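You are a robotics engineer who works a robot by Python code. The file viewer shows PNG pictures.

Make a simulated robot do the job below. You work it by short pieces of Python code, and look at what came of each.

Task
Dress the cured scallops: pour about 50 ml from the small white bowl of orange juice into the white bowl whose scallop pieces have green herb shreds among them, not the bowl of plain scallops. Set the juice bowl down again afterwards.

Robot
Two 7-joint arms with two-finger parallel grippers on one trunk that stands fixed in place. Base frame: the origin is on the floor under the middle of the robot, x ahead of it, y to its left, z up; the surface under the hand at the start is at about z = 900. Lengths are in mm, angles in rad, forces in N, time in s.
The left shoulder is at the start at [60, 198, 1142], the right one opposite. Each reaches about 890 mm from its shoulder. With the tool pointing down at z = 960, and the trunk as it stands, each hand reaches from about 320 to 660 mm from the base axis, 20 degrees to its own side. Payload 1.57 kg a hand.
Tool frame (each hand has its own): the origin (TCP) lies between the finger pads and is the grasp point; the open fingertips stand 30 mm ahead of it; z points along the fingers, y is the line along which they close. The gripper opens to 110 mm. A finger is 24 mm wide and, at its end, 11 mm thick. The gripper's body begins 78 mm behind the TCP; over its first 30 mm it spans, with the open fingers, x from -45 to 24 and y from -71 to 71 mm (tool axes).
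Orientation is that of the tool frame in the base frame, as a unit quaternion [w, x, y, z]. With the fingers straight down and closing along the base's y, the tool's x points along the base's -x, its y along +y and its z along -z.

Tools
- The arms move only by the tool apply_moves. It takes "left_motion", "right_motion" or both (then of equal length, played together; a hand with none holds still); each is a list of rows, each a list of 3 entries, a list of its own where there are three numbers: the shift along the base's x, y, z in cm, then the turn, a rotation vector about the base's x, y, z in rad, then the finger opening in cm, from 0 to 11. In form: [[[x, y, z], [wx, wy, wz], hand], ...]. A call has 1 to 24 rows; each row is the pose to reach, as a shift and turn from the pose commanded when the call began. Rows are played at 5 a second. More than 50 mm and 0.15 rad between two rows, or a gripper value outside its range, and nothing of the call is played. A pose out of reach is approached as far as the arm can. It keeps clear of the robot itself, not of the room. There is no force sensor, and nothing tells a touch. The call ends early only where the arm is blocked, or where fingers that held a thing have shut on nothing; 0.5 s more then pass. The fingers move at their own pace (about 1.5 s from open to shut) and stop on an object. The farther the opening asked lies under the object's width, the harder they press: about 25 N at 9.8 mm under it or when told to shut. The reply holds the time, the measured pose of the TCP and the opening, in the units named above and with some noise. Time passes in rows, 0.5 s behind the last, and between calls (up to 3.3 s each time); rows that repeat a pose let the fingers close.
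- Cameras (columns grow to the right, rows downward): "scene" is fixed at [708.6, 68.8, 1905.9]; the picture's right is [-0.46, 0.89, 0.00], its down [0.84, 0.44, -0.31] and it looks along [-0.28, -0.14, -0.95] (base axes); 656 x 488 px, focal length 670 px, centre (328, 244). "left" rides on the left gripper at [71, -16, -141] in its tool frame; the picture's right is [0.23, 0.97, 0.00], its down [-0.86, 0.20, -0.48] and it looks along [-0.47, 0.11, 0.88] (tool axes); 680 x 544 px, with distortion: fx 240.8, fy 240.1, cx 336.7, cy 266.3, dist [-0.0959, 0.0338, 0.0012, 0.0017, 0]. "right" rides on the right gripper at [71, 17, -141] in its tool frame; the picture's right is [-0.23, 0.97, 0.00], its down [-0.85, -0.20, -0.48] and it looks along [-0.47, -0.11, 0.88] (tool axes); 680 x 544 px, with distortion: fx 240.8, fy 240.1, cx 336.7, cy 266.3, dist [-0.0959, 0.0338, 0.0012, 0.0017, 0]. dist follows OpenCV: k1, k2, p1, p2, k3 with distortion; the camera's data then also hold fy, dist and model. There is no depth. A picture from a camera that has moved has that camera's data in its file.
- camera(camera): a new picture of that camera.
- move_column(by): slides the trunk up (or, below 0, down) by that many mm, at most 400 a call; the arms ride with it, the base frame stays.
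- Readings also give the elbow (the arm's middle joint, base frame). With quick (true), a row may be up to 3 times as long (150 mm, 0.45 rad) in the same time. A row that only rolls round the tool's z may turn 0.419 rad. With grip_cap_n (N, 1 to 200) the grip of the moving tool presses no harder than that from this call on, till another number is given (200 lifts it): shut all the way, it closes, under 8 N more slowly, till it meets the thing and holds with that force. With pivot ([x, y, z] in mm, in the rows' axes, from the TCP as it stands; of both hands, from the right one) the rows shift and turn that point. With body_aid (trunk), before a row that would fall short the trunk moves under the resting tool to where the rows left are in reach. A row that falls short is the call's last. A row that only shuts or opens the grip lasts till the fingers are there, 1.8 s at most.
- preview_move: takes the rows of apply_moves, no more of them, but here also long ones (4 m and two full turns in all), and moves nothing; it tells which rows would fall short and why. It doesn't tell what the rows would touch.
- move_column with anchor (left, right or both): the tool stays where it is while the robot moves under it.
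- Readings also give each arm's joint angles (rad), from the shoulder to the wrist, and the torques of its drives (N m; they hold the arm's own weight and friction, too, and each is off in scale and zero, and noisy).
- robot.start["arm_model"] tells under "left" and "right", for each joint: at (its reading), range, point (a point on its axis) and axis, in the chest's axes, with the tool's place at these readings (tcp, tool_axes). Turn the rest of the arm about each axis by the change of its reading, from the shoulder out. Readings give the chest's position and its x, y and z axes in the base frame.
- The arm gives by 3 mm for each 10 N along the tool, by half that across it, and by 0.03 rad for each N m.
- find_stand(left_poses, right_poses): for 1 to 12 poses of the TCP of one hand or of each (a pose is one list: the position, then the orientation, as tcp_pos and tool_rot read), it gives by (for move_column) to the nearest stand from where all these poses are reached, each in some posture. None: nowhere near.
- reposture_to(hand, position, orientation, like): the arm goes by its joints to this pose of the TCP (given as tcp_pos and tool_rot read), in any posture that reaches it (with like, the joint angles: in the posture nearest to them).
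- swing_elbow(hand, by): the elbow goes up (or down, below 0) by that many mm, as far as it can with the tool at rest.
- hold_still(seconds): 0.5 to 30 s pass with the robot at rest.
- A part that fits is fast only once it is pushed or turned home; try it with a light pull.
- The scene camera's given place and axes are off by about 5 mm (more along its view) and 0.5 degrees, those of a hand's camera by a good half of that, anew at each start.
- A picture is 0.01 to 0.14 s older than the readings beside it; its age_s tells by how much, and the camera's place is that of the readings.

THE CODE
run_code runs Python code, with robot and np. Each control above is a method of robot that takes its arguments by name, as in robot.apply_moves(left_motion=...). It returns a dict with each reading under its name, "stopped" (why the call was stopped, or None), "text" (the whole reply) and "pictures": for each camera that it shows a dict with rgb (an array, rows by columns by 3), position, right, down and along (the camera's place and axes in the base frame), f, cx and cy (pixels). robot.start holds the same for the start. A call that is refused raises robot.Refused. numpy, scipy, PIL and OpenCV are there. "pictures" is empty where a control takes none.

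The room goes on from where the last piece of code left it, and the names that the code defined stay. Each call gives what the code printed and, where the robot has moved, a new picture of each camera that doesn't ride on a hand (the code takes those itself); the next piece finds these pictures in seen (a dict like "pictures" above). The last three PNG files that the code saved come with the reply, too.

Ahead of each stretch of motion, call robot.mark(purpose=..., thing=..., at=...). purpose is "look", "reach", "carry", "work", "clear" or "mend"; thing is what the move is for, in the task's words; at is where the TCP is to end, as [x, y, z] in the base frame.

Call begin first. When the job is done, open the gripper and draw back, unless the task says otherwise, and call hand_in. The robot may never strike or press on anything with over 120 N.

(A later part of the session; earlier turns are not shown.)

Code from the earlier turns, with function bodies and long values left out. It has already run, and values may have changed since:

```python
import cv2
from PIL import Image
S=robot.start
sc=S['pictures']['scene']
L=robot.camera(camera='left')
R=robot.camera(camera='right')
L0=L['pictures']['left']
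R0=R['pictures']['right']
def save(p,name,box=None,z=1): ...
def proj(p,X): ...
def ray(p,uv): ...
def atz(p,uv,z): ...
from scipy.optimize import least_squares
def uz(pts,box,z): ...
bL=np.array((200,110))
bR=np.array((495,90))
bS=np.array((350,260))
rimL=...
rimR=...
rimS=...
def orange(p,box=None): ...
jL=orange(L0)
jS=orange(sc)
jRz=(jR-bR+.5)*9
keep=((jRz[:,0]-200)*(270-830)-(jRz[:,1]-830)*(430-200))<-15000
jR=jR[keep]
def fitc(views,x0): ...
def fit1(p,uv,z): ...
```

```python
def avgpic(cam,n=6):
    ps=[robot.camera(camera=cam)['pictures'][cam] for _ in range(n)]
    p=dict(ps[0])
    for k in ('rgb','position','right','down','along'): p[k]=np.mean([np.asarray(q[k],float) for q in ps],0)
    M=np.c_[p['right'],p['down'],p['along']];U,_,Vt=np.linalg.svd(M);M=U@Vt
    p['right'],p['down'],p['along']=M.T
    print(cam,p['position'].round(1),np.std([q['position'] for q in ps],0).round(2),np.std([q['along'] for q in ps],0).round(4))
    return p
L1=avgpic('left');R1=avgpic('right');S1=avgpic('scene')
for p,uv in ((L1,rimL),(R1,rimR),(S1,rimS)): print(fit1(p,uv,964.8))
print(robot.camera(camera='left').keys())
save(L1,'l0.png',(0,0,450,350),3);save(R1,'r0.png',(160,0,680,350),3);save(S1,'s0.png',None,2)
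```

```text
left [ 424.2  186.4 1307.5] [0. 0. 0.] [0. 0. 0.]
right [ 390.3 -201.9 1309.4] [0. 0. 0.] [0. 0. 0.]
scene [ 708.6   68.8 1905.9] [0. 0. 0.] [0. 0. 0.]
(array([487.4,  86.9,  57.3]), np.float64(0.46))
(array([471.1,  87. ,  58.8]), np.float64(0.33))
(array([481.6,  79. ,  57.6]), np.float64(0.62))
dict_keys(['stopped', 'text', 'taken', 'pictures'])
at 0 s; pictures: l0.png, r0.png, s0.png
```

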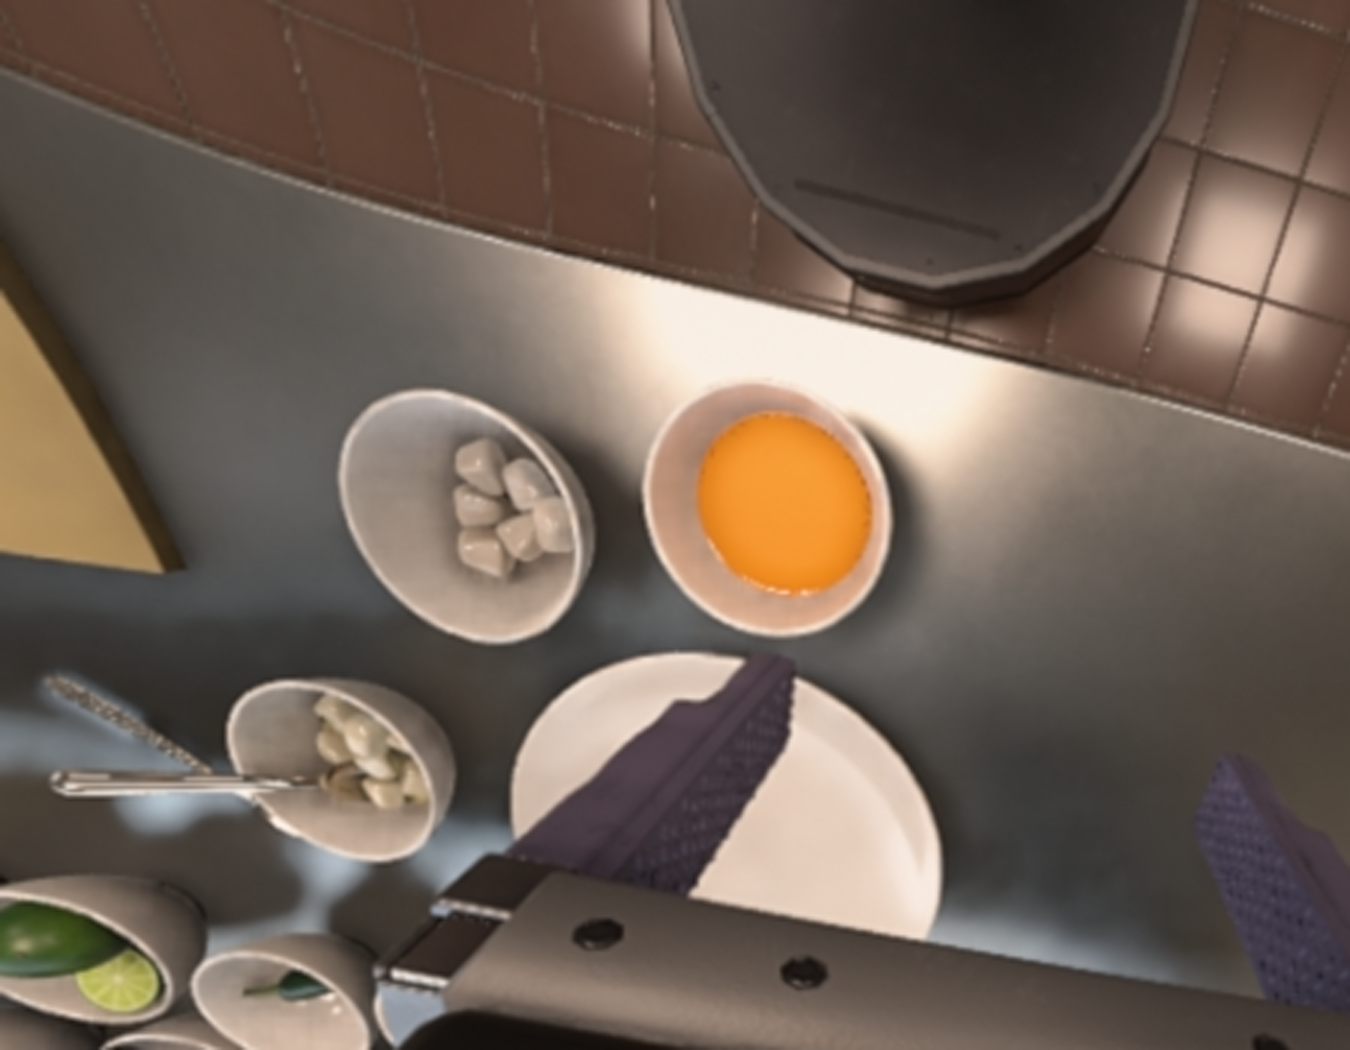

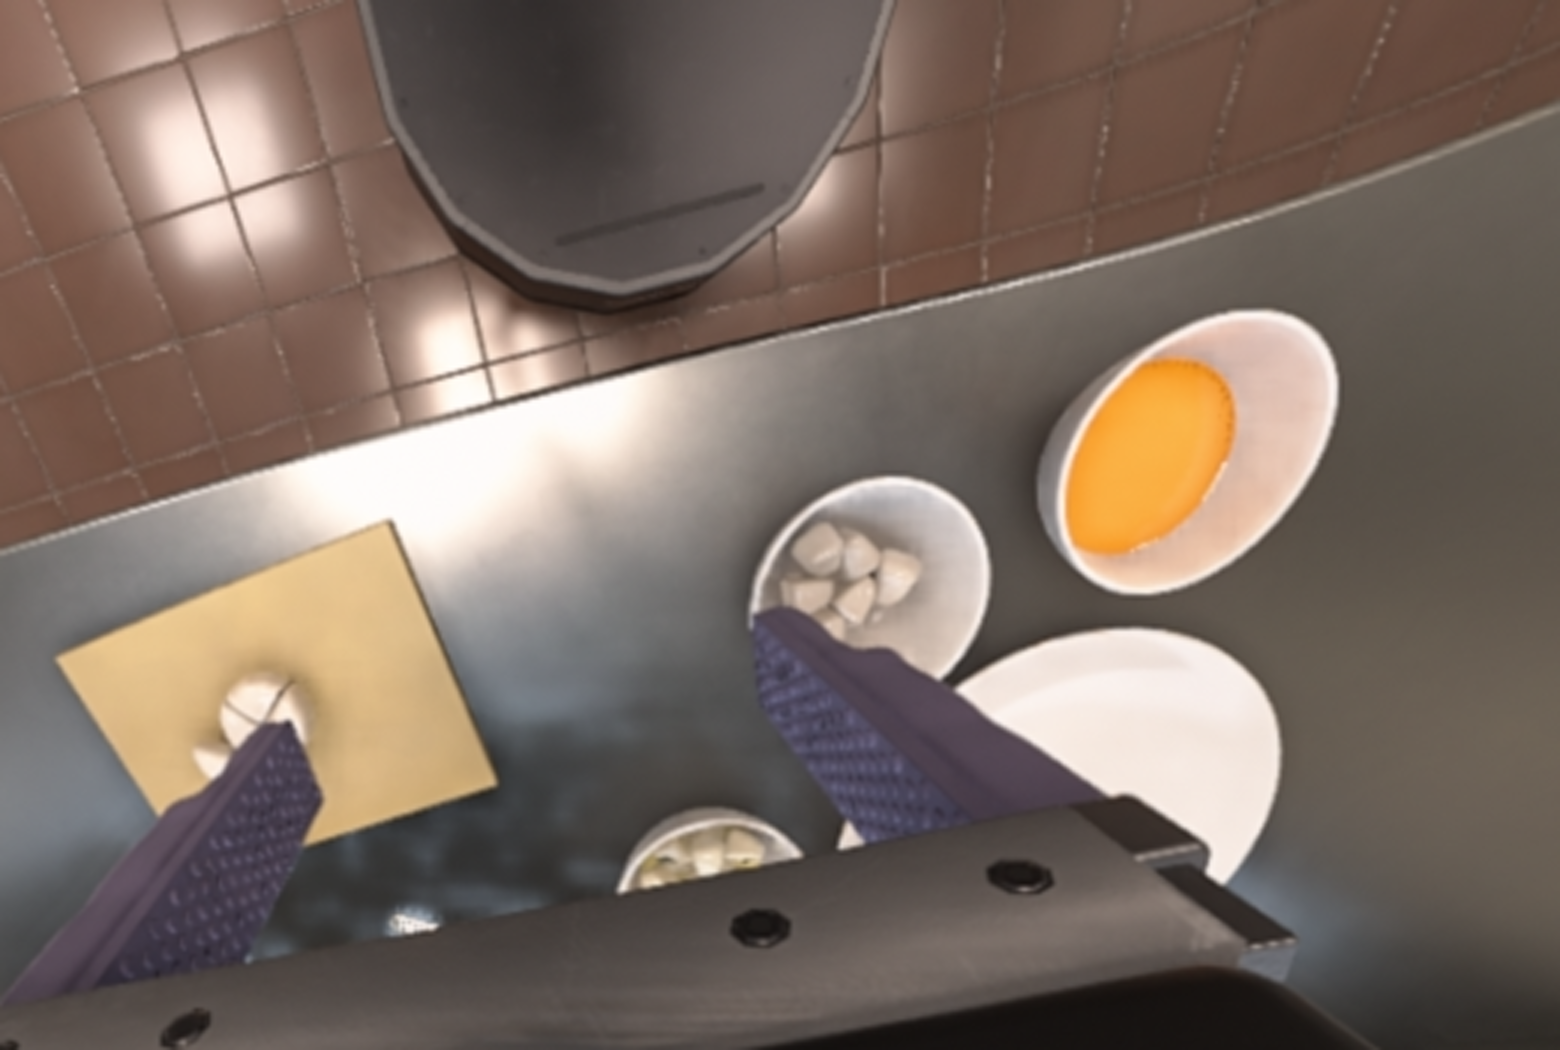

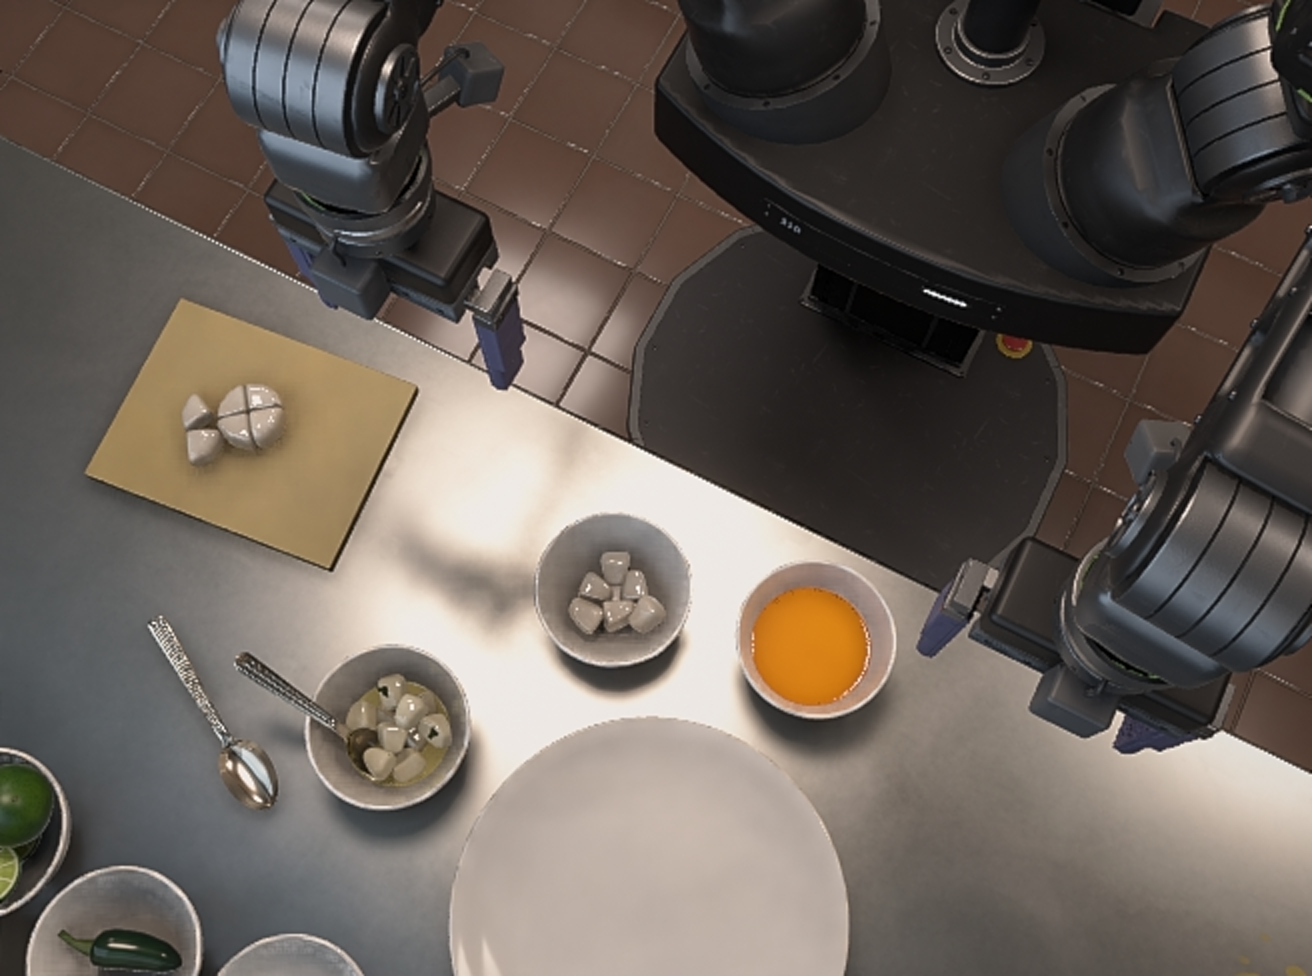

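```python
from scipy.spatial.transform import Rotation as Ro
def Rq(q): return Ro.from_quat([q[1],q[2],q[3],q[0]]).as_matrix()
def adj(p,d):
    q=dict(p);M=np.c_[p['right'],p['down'],p['along']]
    q['position']=p['position']+M@d[:3];M2=M@Ro.from_rotvec(d[3:6]).as_matrix()
    q['right'],q['down'],q['along']=M2.T;return q
o=np.array((0,0))
plainL=uz([(850,87),(740,120),(685,195),(680,290),(720,420),(800,525),(900,580),(1000,599),(1100,565),(1155,490),(1165,400),(1140,285),(1070,185),(960,115)],np.array((0,115)),6)
herbL=uz([(590,670),(500,697),(455,775),(470,840),(640,1005),(760,1035),(845,1005),(874,920),(850,835),(780,750),(690,692)],np.array((0,115)),6)
plainR=uz([(720,95),(830,120),(910,200),(947,320),(925,440),(860,540),(600,122),(490,197),(410,305),(385,400)],np.array((355,145)),7)
herbR=uz([(80,1055),(130,980),(220,915),(320,893),(420,915),(500,975)],np.array((355,145)),7)
herbS=uz([(820,198),(970,232),(1100,330),(1165,470),(1168,600),(1120,740),(1000,875),(800,946),(640,915),(500,800),(428,620),(480,410),(620,260)],np.array((105,300)),9)
plainS=uz([(828,103),(930,138),(984,255),(950,355),(830,415),(720,372),(668,255),(715,148)],np.array((100,230)),4)
edgeL=uz([(100,113),(300,178),(500,238),(1100,382),(1300,440)],o,3)
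edgeR=uz([(60,533),(250,472),(900,310),(1100,258),(1400,162),(1530,113)],np.array((160,0)),3)
edgeS=uz([(60,168),(250,261),(420,345),(700,478),(900,572),(1290,762)],o,2)
cr=np.array((160,0))
pts={'A':dict(R=uz((390,520),cr,3),S=uz((414,385),o,2)),
'B':dict(R=uz((497,783),cr,3),S=uz((329,568),o,2),L=uz((328,457),np.array((0,115)),6)),
'C':dict(R=uz((55,658),cr,3),S=uz((182,299),o,2)),
'l1':dict(L=uz((797,184),o,3),R=uz((558,243),cr,3)),
'l2':dict(L=uz((998,235),o,3),R=uz((762,187),cr,3)),
's1':dict(L=uz((716,87),o,3),R=uz((404,102),cr,3),S=uz((654,347),o,2)),
's2':dict(L=uz((1018,246),o,3),R=uz((702,251),cr,3)),
's3':dict(L=uz((1096,186),o,3),R=uz((784,189),cr,3)),
'spoon':dict(L=uz((102,875),np.array((0,115)),6),S=uz((122,255),np.array((105,300)),9))}
def tri(obs):
    A=np.zeros((3,3));b=np.zeros(3)
    for p,uv in obs:
        d=ray(p,uv)[0];M=np.eye(3)-np.outer(d,d);A+=M;b+=M@p['position']
    return np.linalg.solve(A,b)
C0=dict(L=L1,R=R1,S=S1)
P0=[tri([(C0[c],uv) for c,uv in v.items()]) for v in pts.values()]
circ=[dict(L=rimL,R=rimR,S=rimS),dict(L=jL[::60],R=jR[::40],S=jS[::60]),dict(L=plainL,R=plainR,S=plainS),dict(L=herbL,R=herbR,S=herbS)]
c0=[[481,83,965,57],[481,83,936,43],[515,-64,965,57],[675,-158,965,57]]
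TL=(np.array(S['left_tcp_pos']),Rq(S['left_tool_rot']));TR=(np.array(S['right_tcp_pos']),Rq(S['right_tool_rot']))
scL=uz([(398,623),(536,649),(848,700),(959,717)],o,2);scR=uz([(315,706),(443,686),(826,618),(999,585)],o,2)
tipL=uz([(793,660),(1222,758)],o,3);tipR=uz([(291,724),(755,615)],cr,3)
def res(x,show=False):
    C={k:adj(C0[k],x[6*i:6*i+6]) for i,k in enumerate('LRS')}
    out={}
    out['prior']=x[:18]/np.array([2]*3+[.005]*3+[2]*3+[.005]*3+[4,4,7]+[.007]*3)
    i=18
    for k,v in pts.items():
        out[k]=np.concatenate([(proj(C[c],x[i:i+3])[0]-uv)/.6 for c,uv in v.items()]);i+=3
    for j,v in enumerate(circ):
        q=x[i:i+4];i+=4;r=[]
        for c,uv in v.items():
            P=atz(C[c],uv,q[2]);r.append((np.hypot(P[:,0]-q[0],P[:,1]-q[1])-q[3])/1.0)
        out['c%d'%j]=np.concatenate(r)
    e=x[i:i+3];i+=3
    out['edge']=np.concatenate([(lambda P:(P[:,0]-e[0]-e[1]*P[:,1])/1.5)(atz(C[c],uv,e[2])) for c,uv in dict(L=edgeL,R=edgeR,S=edgeS).items()])
    g=x[i:i+5]
    scr=np.array([[g[0],-g[2],g[1]],[g[0],-g[3],g[1]],[g[0],g[3],g[1]],[g[0],g[2],g[1]]]);tp=np.array([[g[4],-55,30],[g[4],55,30]])
    out['own']=np.concatenate([(proj(C[c],T[0]+np.r_[scr,tp]@T[1].T)-uv).ravel()/1.2 for c,T,uv in (('L',TL,np.r_[scL,tipL]),('R',TR,np.r_[scR,tipR]))])
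    out['g']=np.array([(g[4]-6)/2,(g[0]-22)/4])
    out['tips']=np.r_[proj(C['S'],TL[0]+TL[1]@[-6,-60,30])[0]-uz((926,655),o,2),proj(C['S'],TR[0]+TR[1]@[-6,60,30])[0]-uz((500,388),o,2)]/1.5
    if show:
        for k,v in out.items(): print(k,np.sqrt(np.mean(v**2)).round(2))
    return np.concatenate(list(out.values()))
x0=np.r_[np.zeros(18),np.ravel(P0),np.ravel(c0),400,0,900,22,-85,55,30,6]
s=least_squares(res,x0,x_scale='jac',loss='soft_l1');x=s.x;res(x,True)
np.set_printoptions(suppress=True,precision=4,linewidth=150)
print(x[:18].reshape(3,6));n=len(pts)
print(dict(zip(pts,x[18:18+3*n].reshape(-1,3).round(1).tolist())));print(x[18+3*n:18+3*n+16].reshape(4,4).round(1));print(x[-8:])
dC=dict(L=x[:6],R=x[6:12],S=x[12:18]);C={k:adj(C0[k],dC[k]) for k in C0}
B=x[21:24]
for z in (895,900,905): print(z,atz(C['L'],uz((370,446),np.array((0,115)),6),z))
```

```text
prior 2.29
A 0.9
B 0.29
C 0.82
l1 0.4
l2 0.11
s1 25.51
s2 10.13
s3 22.45
spoon 0.57
c0 0.57
c1 0.8
c2 0.8
c3 0.63
edge 0.77
own 0.43
g 1.82
tips 0.54
[[  0.6773  -4.1032  -1.0042   0.012   -0.0014   0.0055]
 [  0.3541   3.5886  15.763    0.0074   0.0021   0.003 ]
 [ -4.4204 -11.1984   1.9861  -0.0134   0.0103   0.0021]]
{'A': [428.4, -284.0, 910.5], 'B': [588.0, -267.9, 909.3], 'C': [450.3, -488.8, 914.9], 'l1': [209.7, -123.2, 248.8], 'l2': [209.3, 122.9, 251.6], 's1': [2.6, -278.7, 108.1], 's2': [185.4, 145.3, -163.2], 's3': [146.8, 267.0, -101.2], 'spoon': [680.6, -264.7, 990.8]}
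[[ 479.2   84.1  956.7   58.3]
 [ 478.6   83.5  926.8   43.6]
 [ 512.7  -62.1  956.3   58.3]
 [ 672.4 -157.   954.2   58.1]]
[387.7245  -0.0016 889.174   23.2529 -86.0762  44.2148  24.2318  11.1124]
895 [[ 587.6397 -271.7053  895.    ]]
900 [[ 585.6032 -266.1411  900.    ]]
905 [[ 583.5667 -260.577   905.    ]]
at 0 s; pictures: none, as the robot has not moved
```

```python
pts['s1']=dict(L=uz((930,262),o,3),R=uz((702,251),cr,3))
pts['s2']=dict(L=uz((1018,246),o,3),R=uz((784,189),cr,3))
pts['s3']=dict(L=uz((1096,186),o,3),R=uz((847,81),cr,3))
P0=[tri([(C0[c],uv) for c,uv in v.items()]) for v in pts.values()]
res0=res
sig=np.array([3,3,8]+[.005]*3+[3,3,8]+[.005]*3+[5,5,14]+[.009]*3)
def res2(x,show=False):
    r=res0(x,show);r[:18]=x[:18]/sig
    return np.r_[r,(x[-6]-900)/5]
x0=np.r_[np.zeros(18),np.ravel(P0),np.ravel(c0),400,0,900,22,-85,55,30,6]
s=least_squares(res2,x0,x_scale='jac');x=s.x;res2(x,True)
print(x[:18].reshape(3,6));n=len(pts)
print(dict(zip(pts,x[18:18+3*n].reshape(-1,3).round(1).tolist())));print(x[18+3*n:18+3*n+16].reshape(4,4).round(1));print(x[-8:])
sd=np.sqrt(np.diag(np.linalg.inv(s.jac.T@s.jac)));print(sd[:18].reshape(3,6),sd[18+3*n:])
dC=dict(L=x[:6],R=x[6:12],S=x[12:18]);C={k:adj(C0[k],dC[k]) for k in C0}
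for z in (895,900,905): print(z,atz(C['L'],uz((370,446),np.array((0,115)),6),z))
save(L1,'l0.png',(170,200,510,380),4);save(R1,'r0.png',(140,190,560,380),4)
```

```text
prior 1.96
A 1.23
B 0.27
C 0.21
l1 0.3
l2 0.09
s1 0.5
s2 0.24
s3 0.13
spoon 0.34
c0 0.55
c1 0.77
c2 0.79
c3 0.61
edge 0.71
own 0.55
g 1.81
tips 1.11
[[ 0.3003 -4.8348 -2.6513  0.0077  0.0004  0.0043]
 [ 0.5341  3.1507 14.4355  0.0037  0.0028  0.0037]
 [-1.8613 -2.2903  0.6122 -0.0043  0.0076  0.0008]]
{'A': [429.0, -283.7, 913.5], 'B': [588.8, -267.7, 910.0], 'C': [450.7, -490.6, 914.5], 'l1': [212.6, -122.5, 246.9], 'l2': [212.0, 123.9, 250.3], 's1': [258.2, 47.4, 243.8], 's2': [218.2, 150.0, 247.7], 's3': [136.7, 226.6, 247.0], 'spoon': [681.3, -263.8, 992.4]}
[[ 479.5   84.3  958.2   58.3]
 [ 479.    83.6  928.3   43.6]
 [ 513.1  -61.6  957.7   58.4]
 [ 672.9 -156.2  955.7   58. ]]
[388.7674  -0.002  895.2543  23.0086 -85.9773  45.4281  24.8996  11.1062]
[[0.564  1.2233 1.2926 0.0029 0.0023 0.0016]
 [0.5657 1.1814 1.2061 0.0029 0.0024 0.0016]
 [3.3006 3.3639 2.3509 0.0038 0.0035 0.0021]] [1.2368 0.5876 1.7246 0.2098 1.2838 0.6388 1.8964 0.2408 1.2492 0.6442 1.6883 0.2417 1.4209 0.8775 1.9242 0.2558 1.4056 0.0021 3.1898 1.6525 1.6914
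 1.3162 0.7371 1.196 ]
895 [[ 589.1408 -272.1579  895.    ]]
900 [[ 587.0757 -266.6114  900.    ]]
905 [[ 585.0105 -261.0649  905.    ]]
at 0 s; pictures: l0.png, r0.png
```

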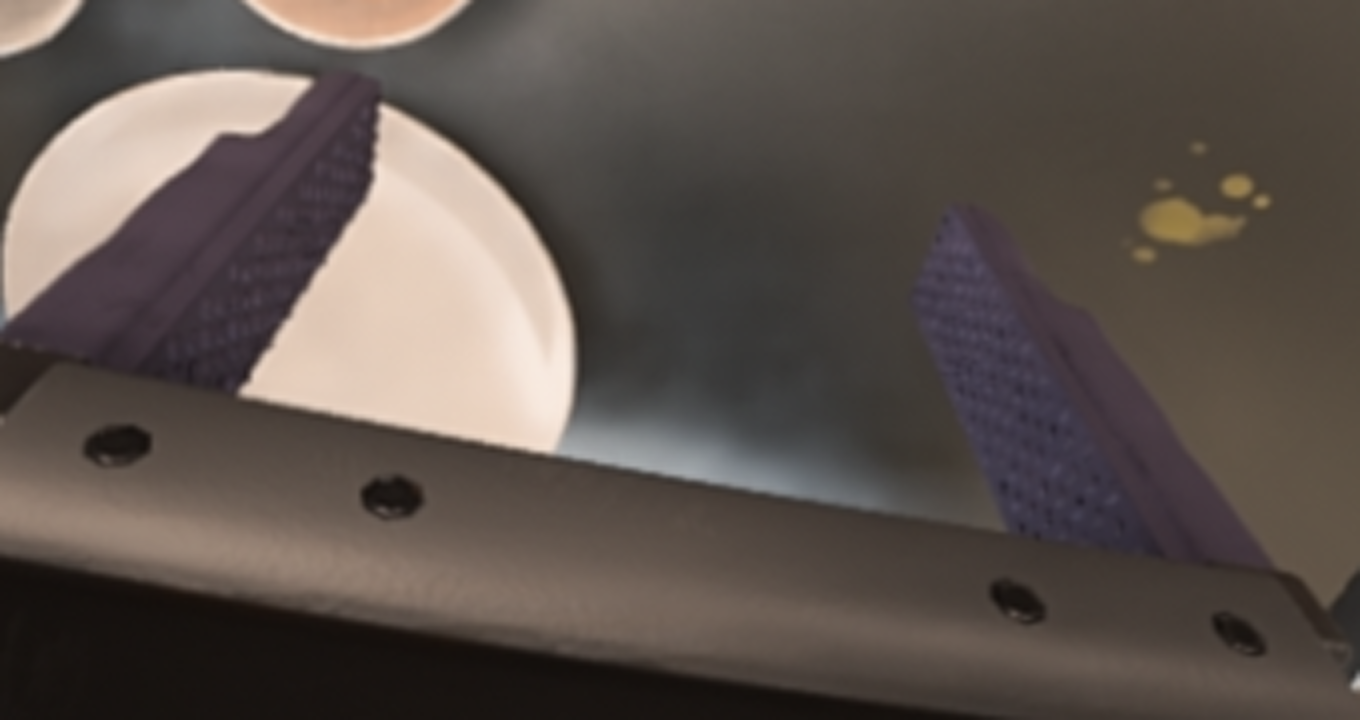

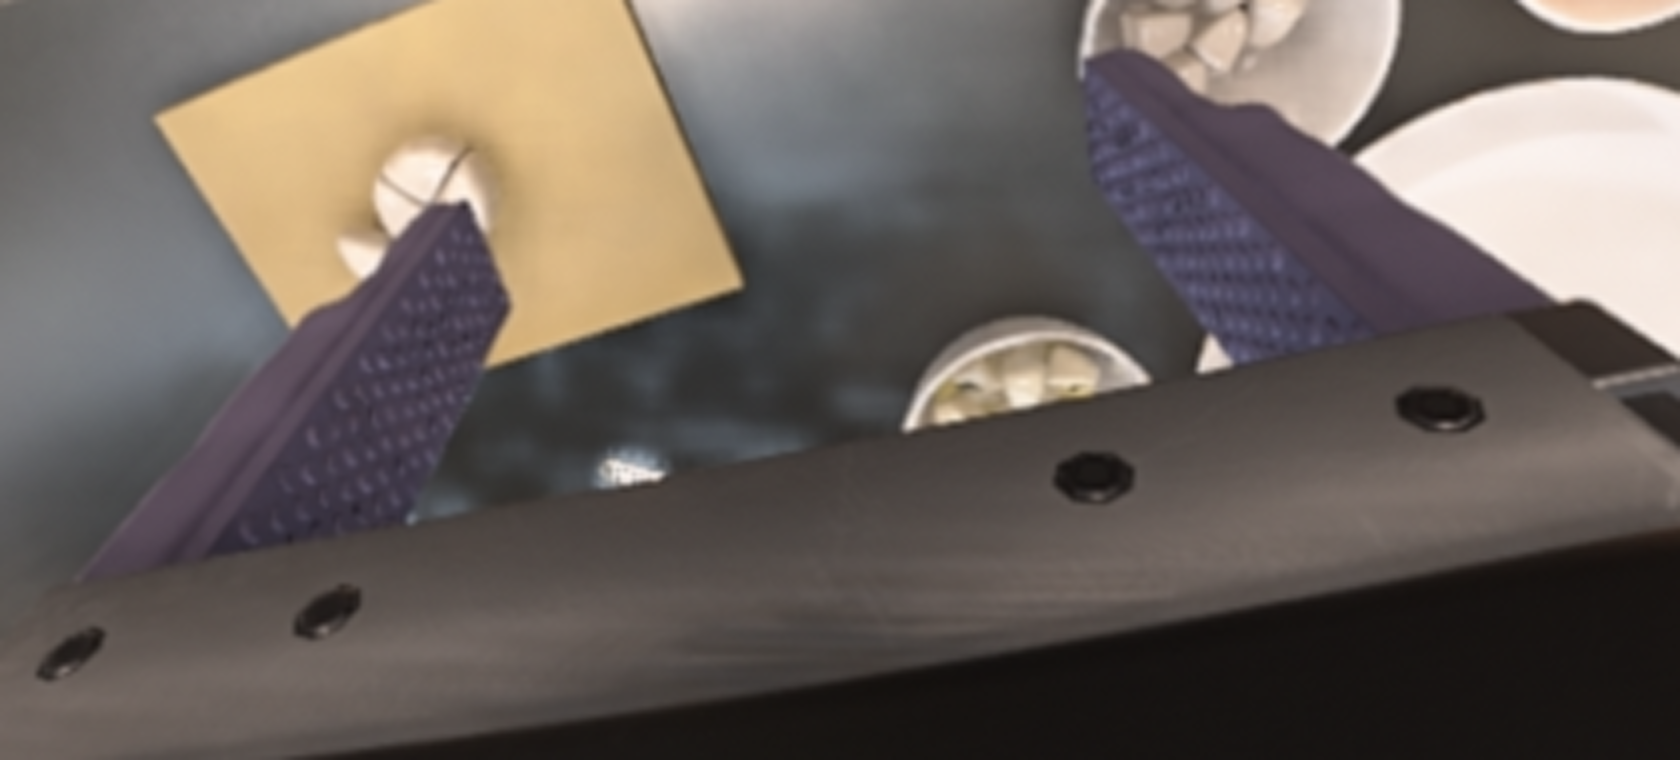

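```python
tip4L=uz([(381,88),(372,178),(951,205),(912,293)],np.array((170,200)),4)
tip4R=uz([(467,203),(511,305),(1085,62),(1092,178)],np.array((140,190)),4)
tp4=np.array([[12,-55,30],[-12,-55,30],[12,55,30],[-12,55,30.]])
def res3(x):
    r=res2(x)
    r[-7]=(x[-1]-12)/.7;r[-6]=(x[-5]-24)/1.5
    CL=adj(L1,x[:6]);CR=adj(R1,x[6:12])
    a=[(proj(c,T[0]+tp4@T[1].T)-uv).ravel()/1.0 for c,T,uv in ((CL,TL,tip4L),(CR,TR,tip4R))]
    i=18+3*len(pts)
    return np.r_[r,(x[i+2]-x[i+10])/.5,(x[i+2]-x[i+14])/.5,a[0],a[1]]
s=least_squares(res3,x,x_scale='jac');x=s.x
print(res3(x)[-16:]);print(x[:18].reshape(3,6));print(x[18+3*n:18+3*n+16].reshape(4,4).round(1));print(x[-8:])
dC=dict(L=x[:6],R=x[6:12],S=x[12:18]);C={k:adj(C0[k],dC[k]) for k in C0}
JB,JL,PB,HB=x[18+3*n:18+3*n+16].reshape(4,4)
rad=np.radians
def az(a): return np.array([np.cos(rad(a)),np.sin(rad(a)),0.])
Z=np.array([0,0,1.])
def grasp_pose(c,phi=190,slope=19,depth=21):
    u=az(phi);z=-np.sin(rad(slope))*u-np.cos(rad(slope))*Z
    xx=az(phi-90);y=np.cross(z,xx)
    return np.array(c[:3])+u*56.0-z*(30-depth),np.c_[xx,y,z]
cmd=[np.array(S['right_tcp_pos'],float),Rq(S['right_tool_rot'])]
def mkrows(poses,grips):
    grips=np.broadcast_to(grips,(len(poses),))
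    return [[((p-cmd[0])/10).tolist(),Ro.from_matrix(Rm@cmd[1].T).as_rotvec().tolist(),float(g)] for (p,Rm),g in zip(poses,grips)]
def slerp(A,B,t): return Ro.from_rotvec(Ro.from_matrix(B@A.T).as_rotvec()*t).as_matrix()@A
def ss(t): t=np.clip(t,0,1);return t*t*(3-2*t)
pg,Rg=grasp_pose(JB);pre=pg-Rg[:,2]*45
PSI=300
def tiltR(th): return Ro.from_rotvec(np.cross(Z,az(PSI))*rad(th)).as_matrix()
def pourpose(th,lip):
    T=tiltR(th);return lip+T@(pg-(JB[:3]+57*az(PSI))),T@Rg
poses=[(pre,Rg),(pg,Rg),(pg+85*Z,Rg),pourpose(25,HB[:3]+55*Z),pourpose(45,HB[:3]+40*Z),pourpose(62,HB[:3]+30*Z)]
for p,Rm in poses: print(p.round(0),Rm[:,2].round(2),(p-243*Rm[:,2]).round(0))
print(robot.preview_move(right_motion=mkrows(poses,3))['text'])
```

```text
[ 0.7318 -2.4277  0.2552  4.0642 -0.0267 -1.4616 -0.5756  2.3502  0.5477 -1.5351  1.2322  1.1716 -1.0309 -1.1646  0.343   2.0478]
[[ 0.6964 -4.8504 -2.6146  0.0046 -0.0022  0.0041]
 [ 0.3868  3.0396 14.4013  0.0003  0.0032  0.0039]
 [-1.3947 -3.4011  0.8004 -0.006   0.0066  0.0025]]
[[ 480.6   84.1  958.2   58.3]
 [ 480.2   83.2  928.6   43.6]
 [ 514.1  -62.   958.3   58.4]
 [ 673.4 -156.3  957.7   58. ]]
[390.055   -0.001  896.0022  23.4582 -86.6462  44.9075  24.6136  11.1902]
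[ 408.   71. 1009.] [ 0.32  0.06 -0.95] [ 330.   58. 1239.]
[423.  74. 967.] [ 0.32  0.06 -0.95] [ 345.   60. 1196.]
[ 423.   74. 1052.] [ 0.32  0.06 -0.95] [ 345.   60. 1281.]
[ 592. -127. 1053.] [ 0.12  0.41 -0.9 ] [ 564. -227. 1273.]
[ 601. -142. 1058.] [-0.03  0.66 -0.75] [ 608. -303. 1240.]
[ 611. -159. 1060.] [-0.13  0.83 -0.54] [ 642. -361. 1192.]
right hand would fall short: row 6 (row 6: joint 6 at its end (1 is at the shoulder); short by 8.0 mm and 0.122 rad; no clear posture reaches the last pose from here; it does with the tool turned by [0.175, -0.087, -0.175] rad about the base axes; with body_aid the robot looks for a place from which the rows are in reach)
at 0 s; pictures: scene
```

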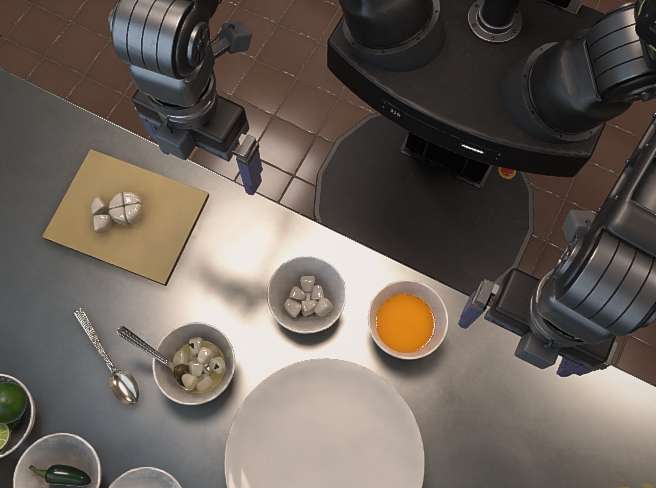

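```python
# silhouette rays -> (r,z) curves; the profile is their envelope
silH=uz([(660,665),(720,672),(780,690),(830,718),(875,765),(903,815),(912,860),(905,910),(885,958)],np.array((0,115)),6)
silJ=uz([(330,288),(270,343),(200,420),(140,500),(105,590),(96,670),(110,745),(145,815)],bR,9)
silP=uz([(1110,215),(1160,280),(1188,360),(1185,430)],np.array((0,115)),6)
for p,uv,c in ((C['L'],silH,HB),(C['R'],silJ,JB),(C['L'],silP,PB)):
    for u in uv:
        print([float(np.hypot(*(atz(p,u,c[2]-d)[0,:2]-c[:2])).round(1)) for d in (0,10,20,30,35,40,45,50,55,58)])
    print()
from scipy.interpolate import PchipInterpolator as PC
def vol(prof,D,th,h0=None):
    d=(np.arange(600)+.5)*D/600;r=prof(d);t=np.tan(rad(th))
    if h0 is None: h0=prof(0)*t   # depth of the surface on the axis
    a=np.clip((h0-d)/max(t,1e-6)/np.maximum(r,1e-6),-1,1)
    return np.sum(r*r*(np.arccos(a)-a*np.sqrt(1-a*a)))*D/600/1000
prof=PC([0,15,29.6,40,48,53],[55.3,50.3,43.3,36.5,29,22])
V0=vol(prof,53,0,29.6);print(V0,[(t,round(vol(prof,53,t))) for t in range(25,70,5)])
for phi,PSI in ((190,285),(180,280),(180,270),(170,270)):
    pg,Rg=grasp_pose(JB,phi);pre=pg-Rg[:,2]*45
    poses=[(pre,Rg),(pg,Rg),(pg+85*Z,Rg),pourpose(25,HB[:3]+55*Z),pourpose(45,HB[:3]+40*Z),pourpose(55,HB[:3]+33*Z),pourpose(62,HB[:3]+30*Z),pourpose(70,HB[:3]+30*Z)]
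    print(phi,PSI,robot.preview_move(right_motion=mkrows(poses,3))['text'])
```

```text
[64.4, 58.2, 53.4, 50.7, 50.1, 50.2, 50.9, 52.1, 53.8, 55.1]
[70.2, 62.1, 54.9, 48.8, 46.4, 44.5, 43.1, 42.3, 42.2, 42.5]
[76.0, 66.8, 58.0, 49.6, 45.7, 42.1, 38.7, 35.8, 33.5, 32.3]
[79.7, 70.0, 60.4, 50.9, 46.2, 41.6, 37.1, 32.7, 28.5, 26.1]
[80.1, 70.2, 60.3, 50.5, 45.5, 40.6, 35.6, 30.7, 25.8, 22.8]
[78.3, 68.7, 59.2, 50.0, 45.5, 41.1, 36.9, 32.9, 29.2, 27.3]
[74.2, 65.3, 56.9, 49.1, 45.6, 42.4, 39.7, 37.5, 35.8, 35.2]
[67.6, 60.2, 54.0, 49.3, 47.7, 46.7, 46.2, 46.4, 47.2, 47.9]
[61.8, 57.3, 54.8, 54.6, 55.3, 56.6, 58.5, 60.7, 63.4, 65.3]

[62.4, 57.3, 52.7, 48.9, 47.2, 45.8, 44.7, 43.9, 43.3, 43.1]
[63.7, 57.9, 52.4, 47.3, 45.0, 42.9, 41.0, 39.3, 37.9, 37.2]
[65.9, 59.4, 53.1, 46.9, 44.0, 41.1, 38.3, 35.6, 33.0, 31.6]
[68.7, 61.9, 55.2, 48.6, 45.3, 42.0, 38.7, 35.4, 32.1, 30.2]
[69.3, 62.6, 55.9, 49.2, 45.8, 42.5, 39.1, 35.8, 32.5, 30.5]
[68.4, 61.9, 55.5, 49.2, 46.1, 43.1, 40.1, 37.2, 34.4, 32.8]
[65.9, 59.9, 54.2, 48.8, 46.3, 43.9, 41.6, 39.6, 37.8, 36.8]
[62.5, 57.4, 52.9, 49.1, 47.5, 46.1, 45.0, 44.2, 43.7, 43.5]

[62.8, 57.6, 52.5, 47.6, 45.3, 43.0, 40.8, 38.8, 36.8, 35.7]
[65.2, 59.5, 53.8, 48.2, 45.4, 42.6, 39.8, 37.0, 34.2, 32.5]
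[65.5, 59.9, 54.3, 48.7, 46.0, 43.3, 40.6, 37.9, 35.2, 33.7]
[63.2, 58.1, 53.3, 48.8, 46.6, 44.6, 42.6, 40.8, 39.2, 38.2]

90.58392628380612 [(25, 130), (30, 100), (35, 73), (40, 51), (45, 34), (50, 21), (55, 11), (60, 4), (65, 1)]
190 285 every row is in reach
180 280 every row is in reach
180 270 every row is in reach
170 270 every row is in reach
at 0 s; pictures: scene
```

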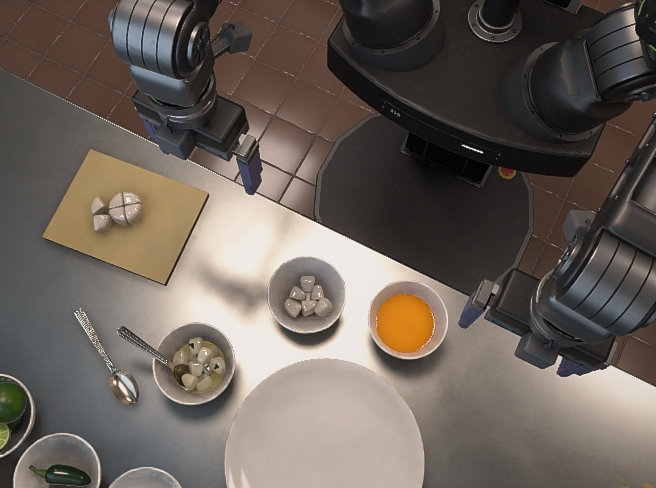

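```python
PSI=285
pg,Rg=grasp_pose(JB,190,17);pre=pg-Rg[:,2]*45
def bez(P,t):
    P=[np.array(p,float) for p in P]
    while len(P)>1: P=[a+(b-a)*t for a,b in zip(P,P[1:])]
    return P[0]
def go(poses,grips,**k):
    global last
    last=robot.apply_moves(right_motion=mkrows(poses,grips),**k)
    cmd[0],cmd[1]=np.array(poses[-1][0]),np.array(poses[-1][1])
    print('stopped',last['stopped'],'t',last['time_s'],'tcp',last['right_tcp_pos'],'err',(np.array(last['right_tcp_pos'])-cmd[0]).round(1),np.degrees(Ro.from_matrix(Rq(last['right_tool_rot'])@cmd[1].T).as_rotvec()).round(2),'gap',last['right_finger_gap'])
    print(last['right_joint angles'],last['right_joint torques'],last['right_elbow'],last['left_tcp_pos'],last['chest position'])
    return last
def steps(poses):
    pp=[tuple(cmd)]+list(poses)
    return max(np.linalg.norm(a[0]-b[0]) for a,b in zip(pp,pp[1:])),max(Ro.from_matrix(a[1]@b[1].T).magnitude() for a,b in zip(pp,pp[1:]))
N=16;ts=ss(np.arange(1,N+1)/N)
poses=[(bez([cmd[0],[410,50,1110],pre],t),slerp(cmd[1],Rg,t)) for t in ts]
print(steps(poses));pv=robot.preview_move(right_motion=mkrows(poses,3))['text'];print(pv)
if 'every row' in pv:
    robot.mark(purpose='reach',thing='small white bowl of orange juice',at=pg.round(1).tolist())
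    go(poses,11-7.5*ts)
    R2=adj(avgpic('right',3),dC['R']);L2=adj(avgpic('left',3),dC['L']);T2=(np.array(last['right_tcp_pos']),Rq(last['right_tool_rot']))
    save(R2,'r0.png',z=2);save(L2,'l0.png',z=2)
```

```text
(np.float64(36.486519124665485), 0.13264090135286757)
every row is in reach
stopped None t 4.3 tcp [408.5, 73.0, 1010.1] err [-1.4  1.4  0.2] [-0.28  0.07  0.05] gap 35.1
[-1.529, 0.654, -0.869, 2.063, 0.117, 0.614, 2.023] [-3.2, -9.37, -2.05, -6.83, -0.09, -0.41, 0.1] [93.3, -84.1, 1428.3] [493.1, 202.8, 1166.8] [0.3, 0.7, 1142.3]
right [ 372.5  139.7 1150. ] [0. 0. 0.] [0. 0. 0.]
left [ 423.7  187.  1308.1] [0. 0. 0.] [0. 0. 0.]
at 4 s; pictures: scene, r0.png, l0.png
```

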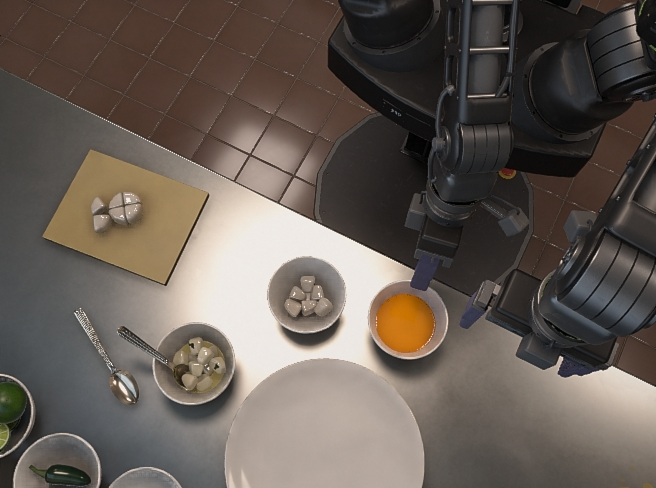

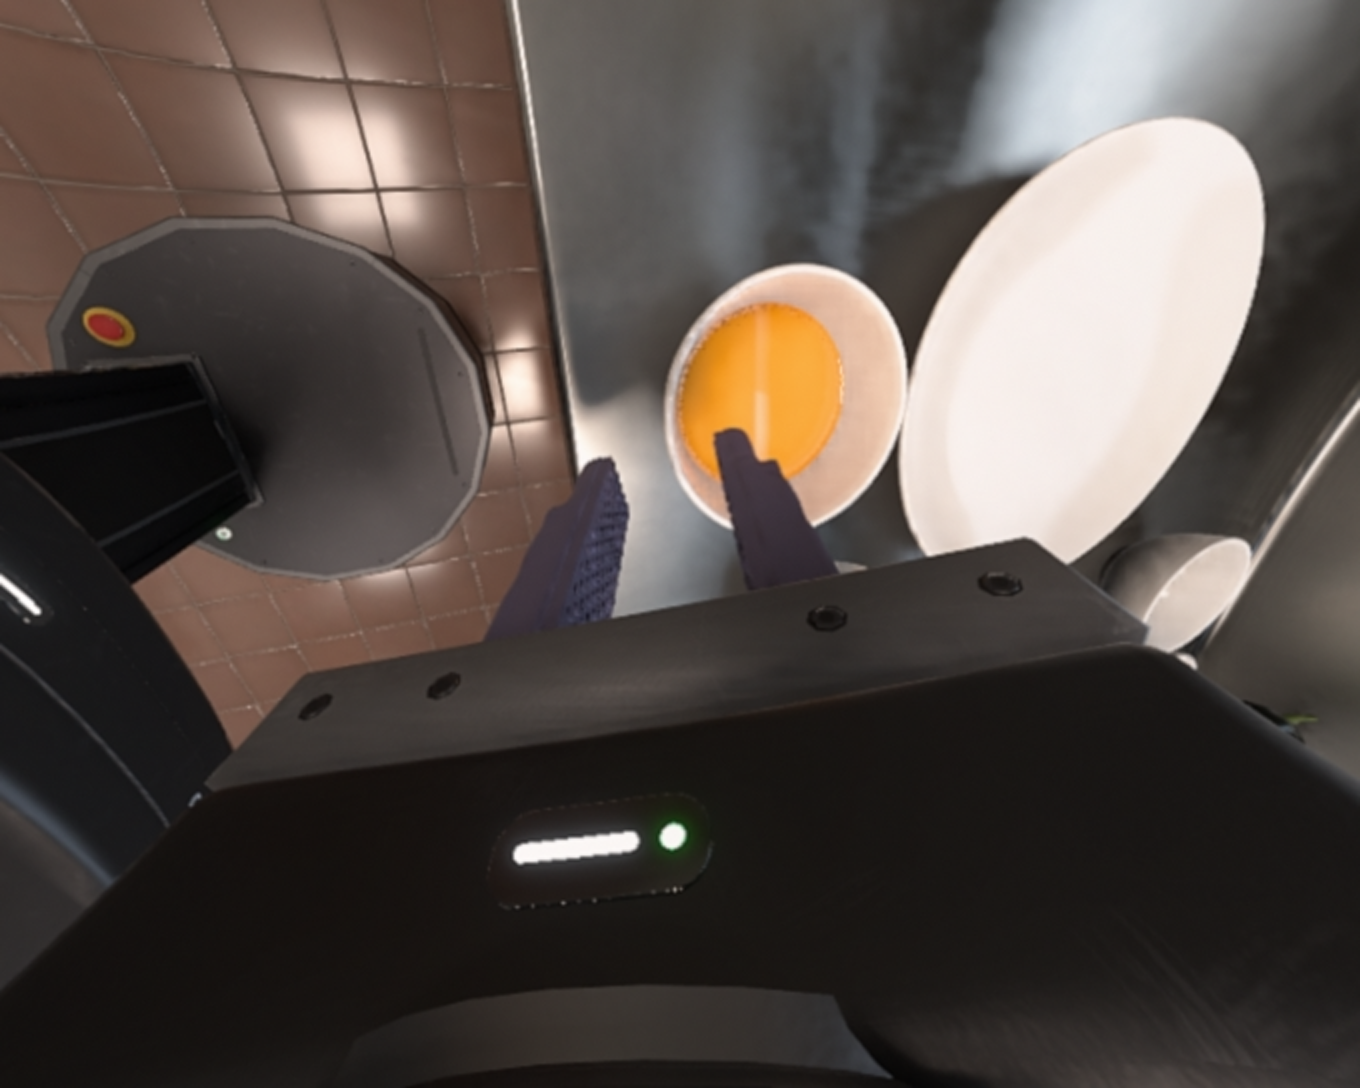

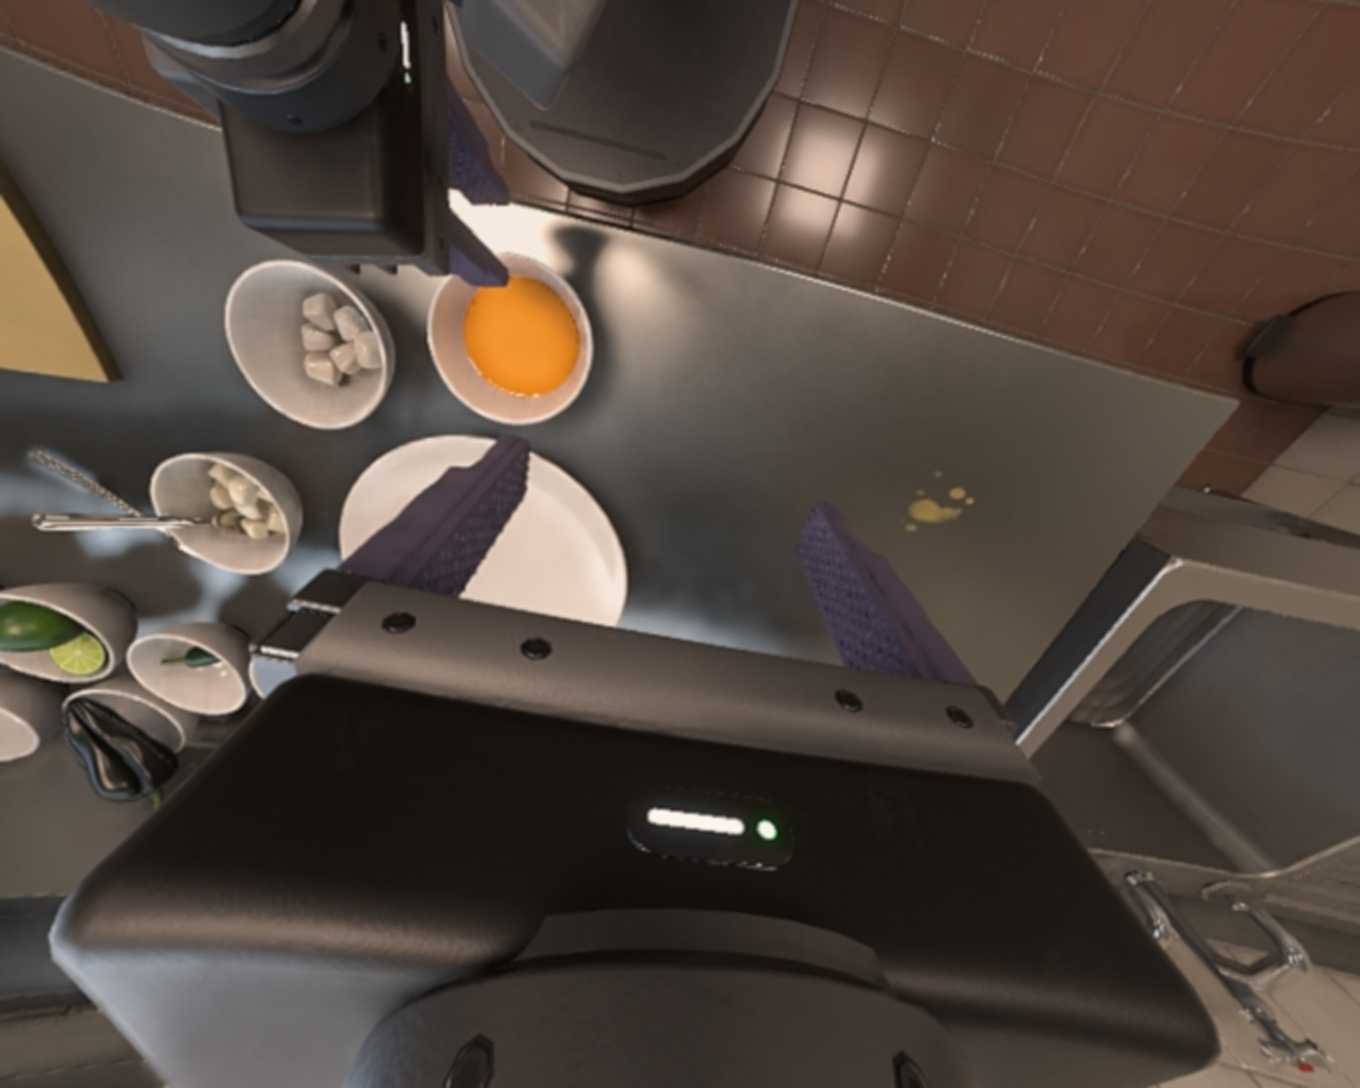

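```python
def circle(c,r,Rm=np.eye(3),n=72):
    a=np.linspace(0,2*np.pi,n,endpoint=False)
    return np.array(c[:3])+(np.c_[np.cos(a),np.sin(a),0*a]*r)@Rm.T
def overlay(p,name,box,z,sets):
    im=np.asarray(p['rgb']).astype(np.uint8)[box[1]:box[3],box[0]:box[2]]
    im=cv2.resize(im,None,fx=z,fy=z,interpolation=cv2.INTER_CUBIC)
    for X,col in zip(sets,[(0,160,0),(0,0,255),(255,0,0),(0,200,200),(200,0,200)]):
        X=np.atleast_2d(X)
        uv=proj(p,X) if X.shape[1]==3 else X
        for u in (uv-box[:2]+.5)*z-.5: cv2.circle(im,(int(round(u[0])),int(round(u[1]))),2,col,-1)
    Image.fromarray(im).save(name)
tp=tp4*[1,17.5/55,1]
overlay(R2,'r0.png',(280,120,470,280),7,[circle(JB,JB[3]),circle(JL,JL[3]),T2[0]+tp@T2[1].T])
overlay(L2,'l0.png',(200,80,320,220),8,[circle(JB,JB[3]),circle(JL,JL[3]),T2[0]+tp@T2[1].T])
```

```text
at 4 s; pictures: r0.png, l0.png
```

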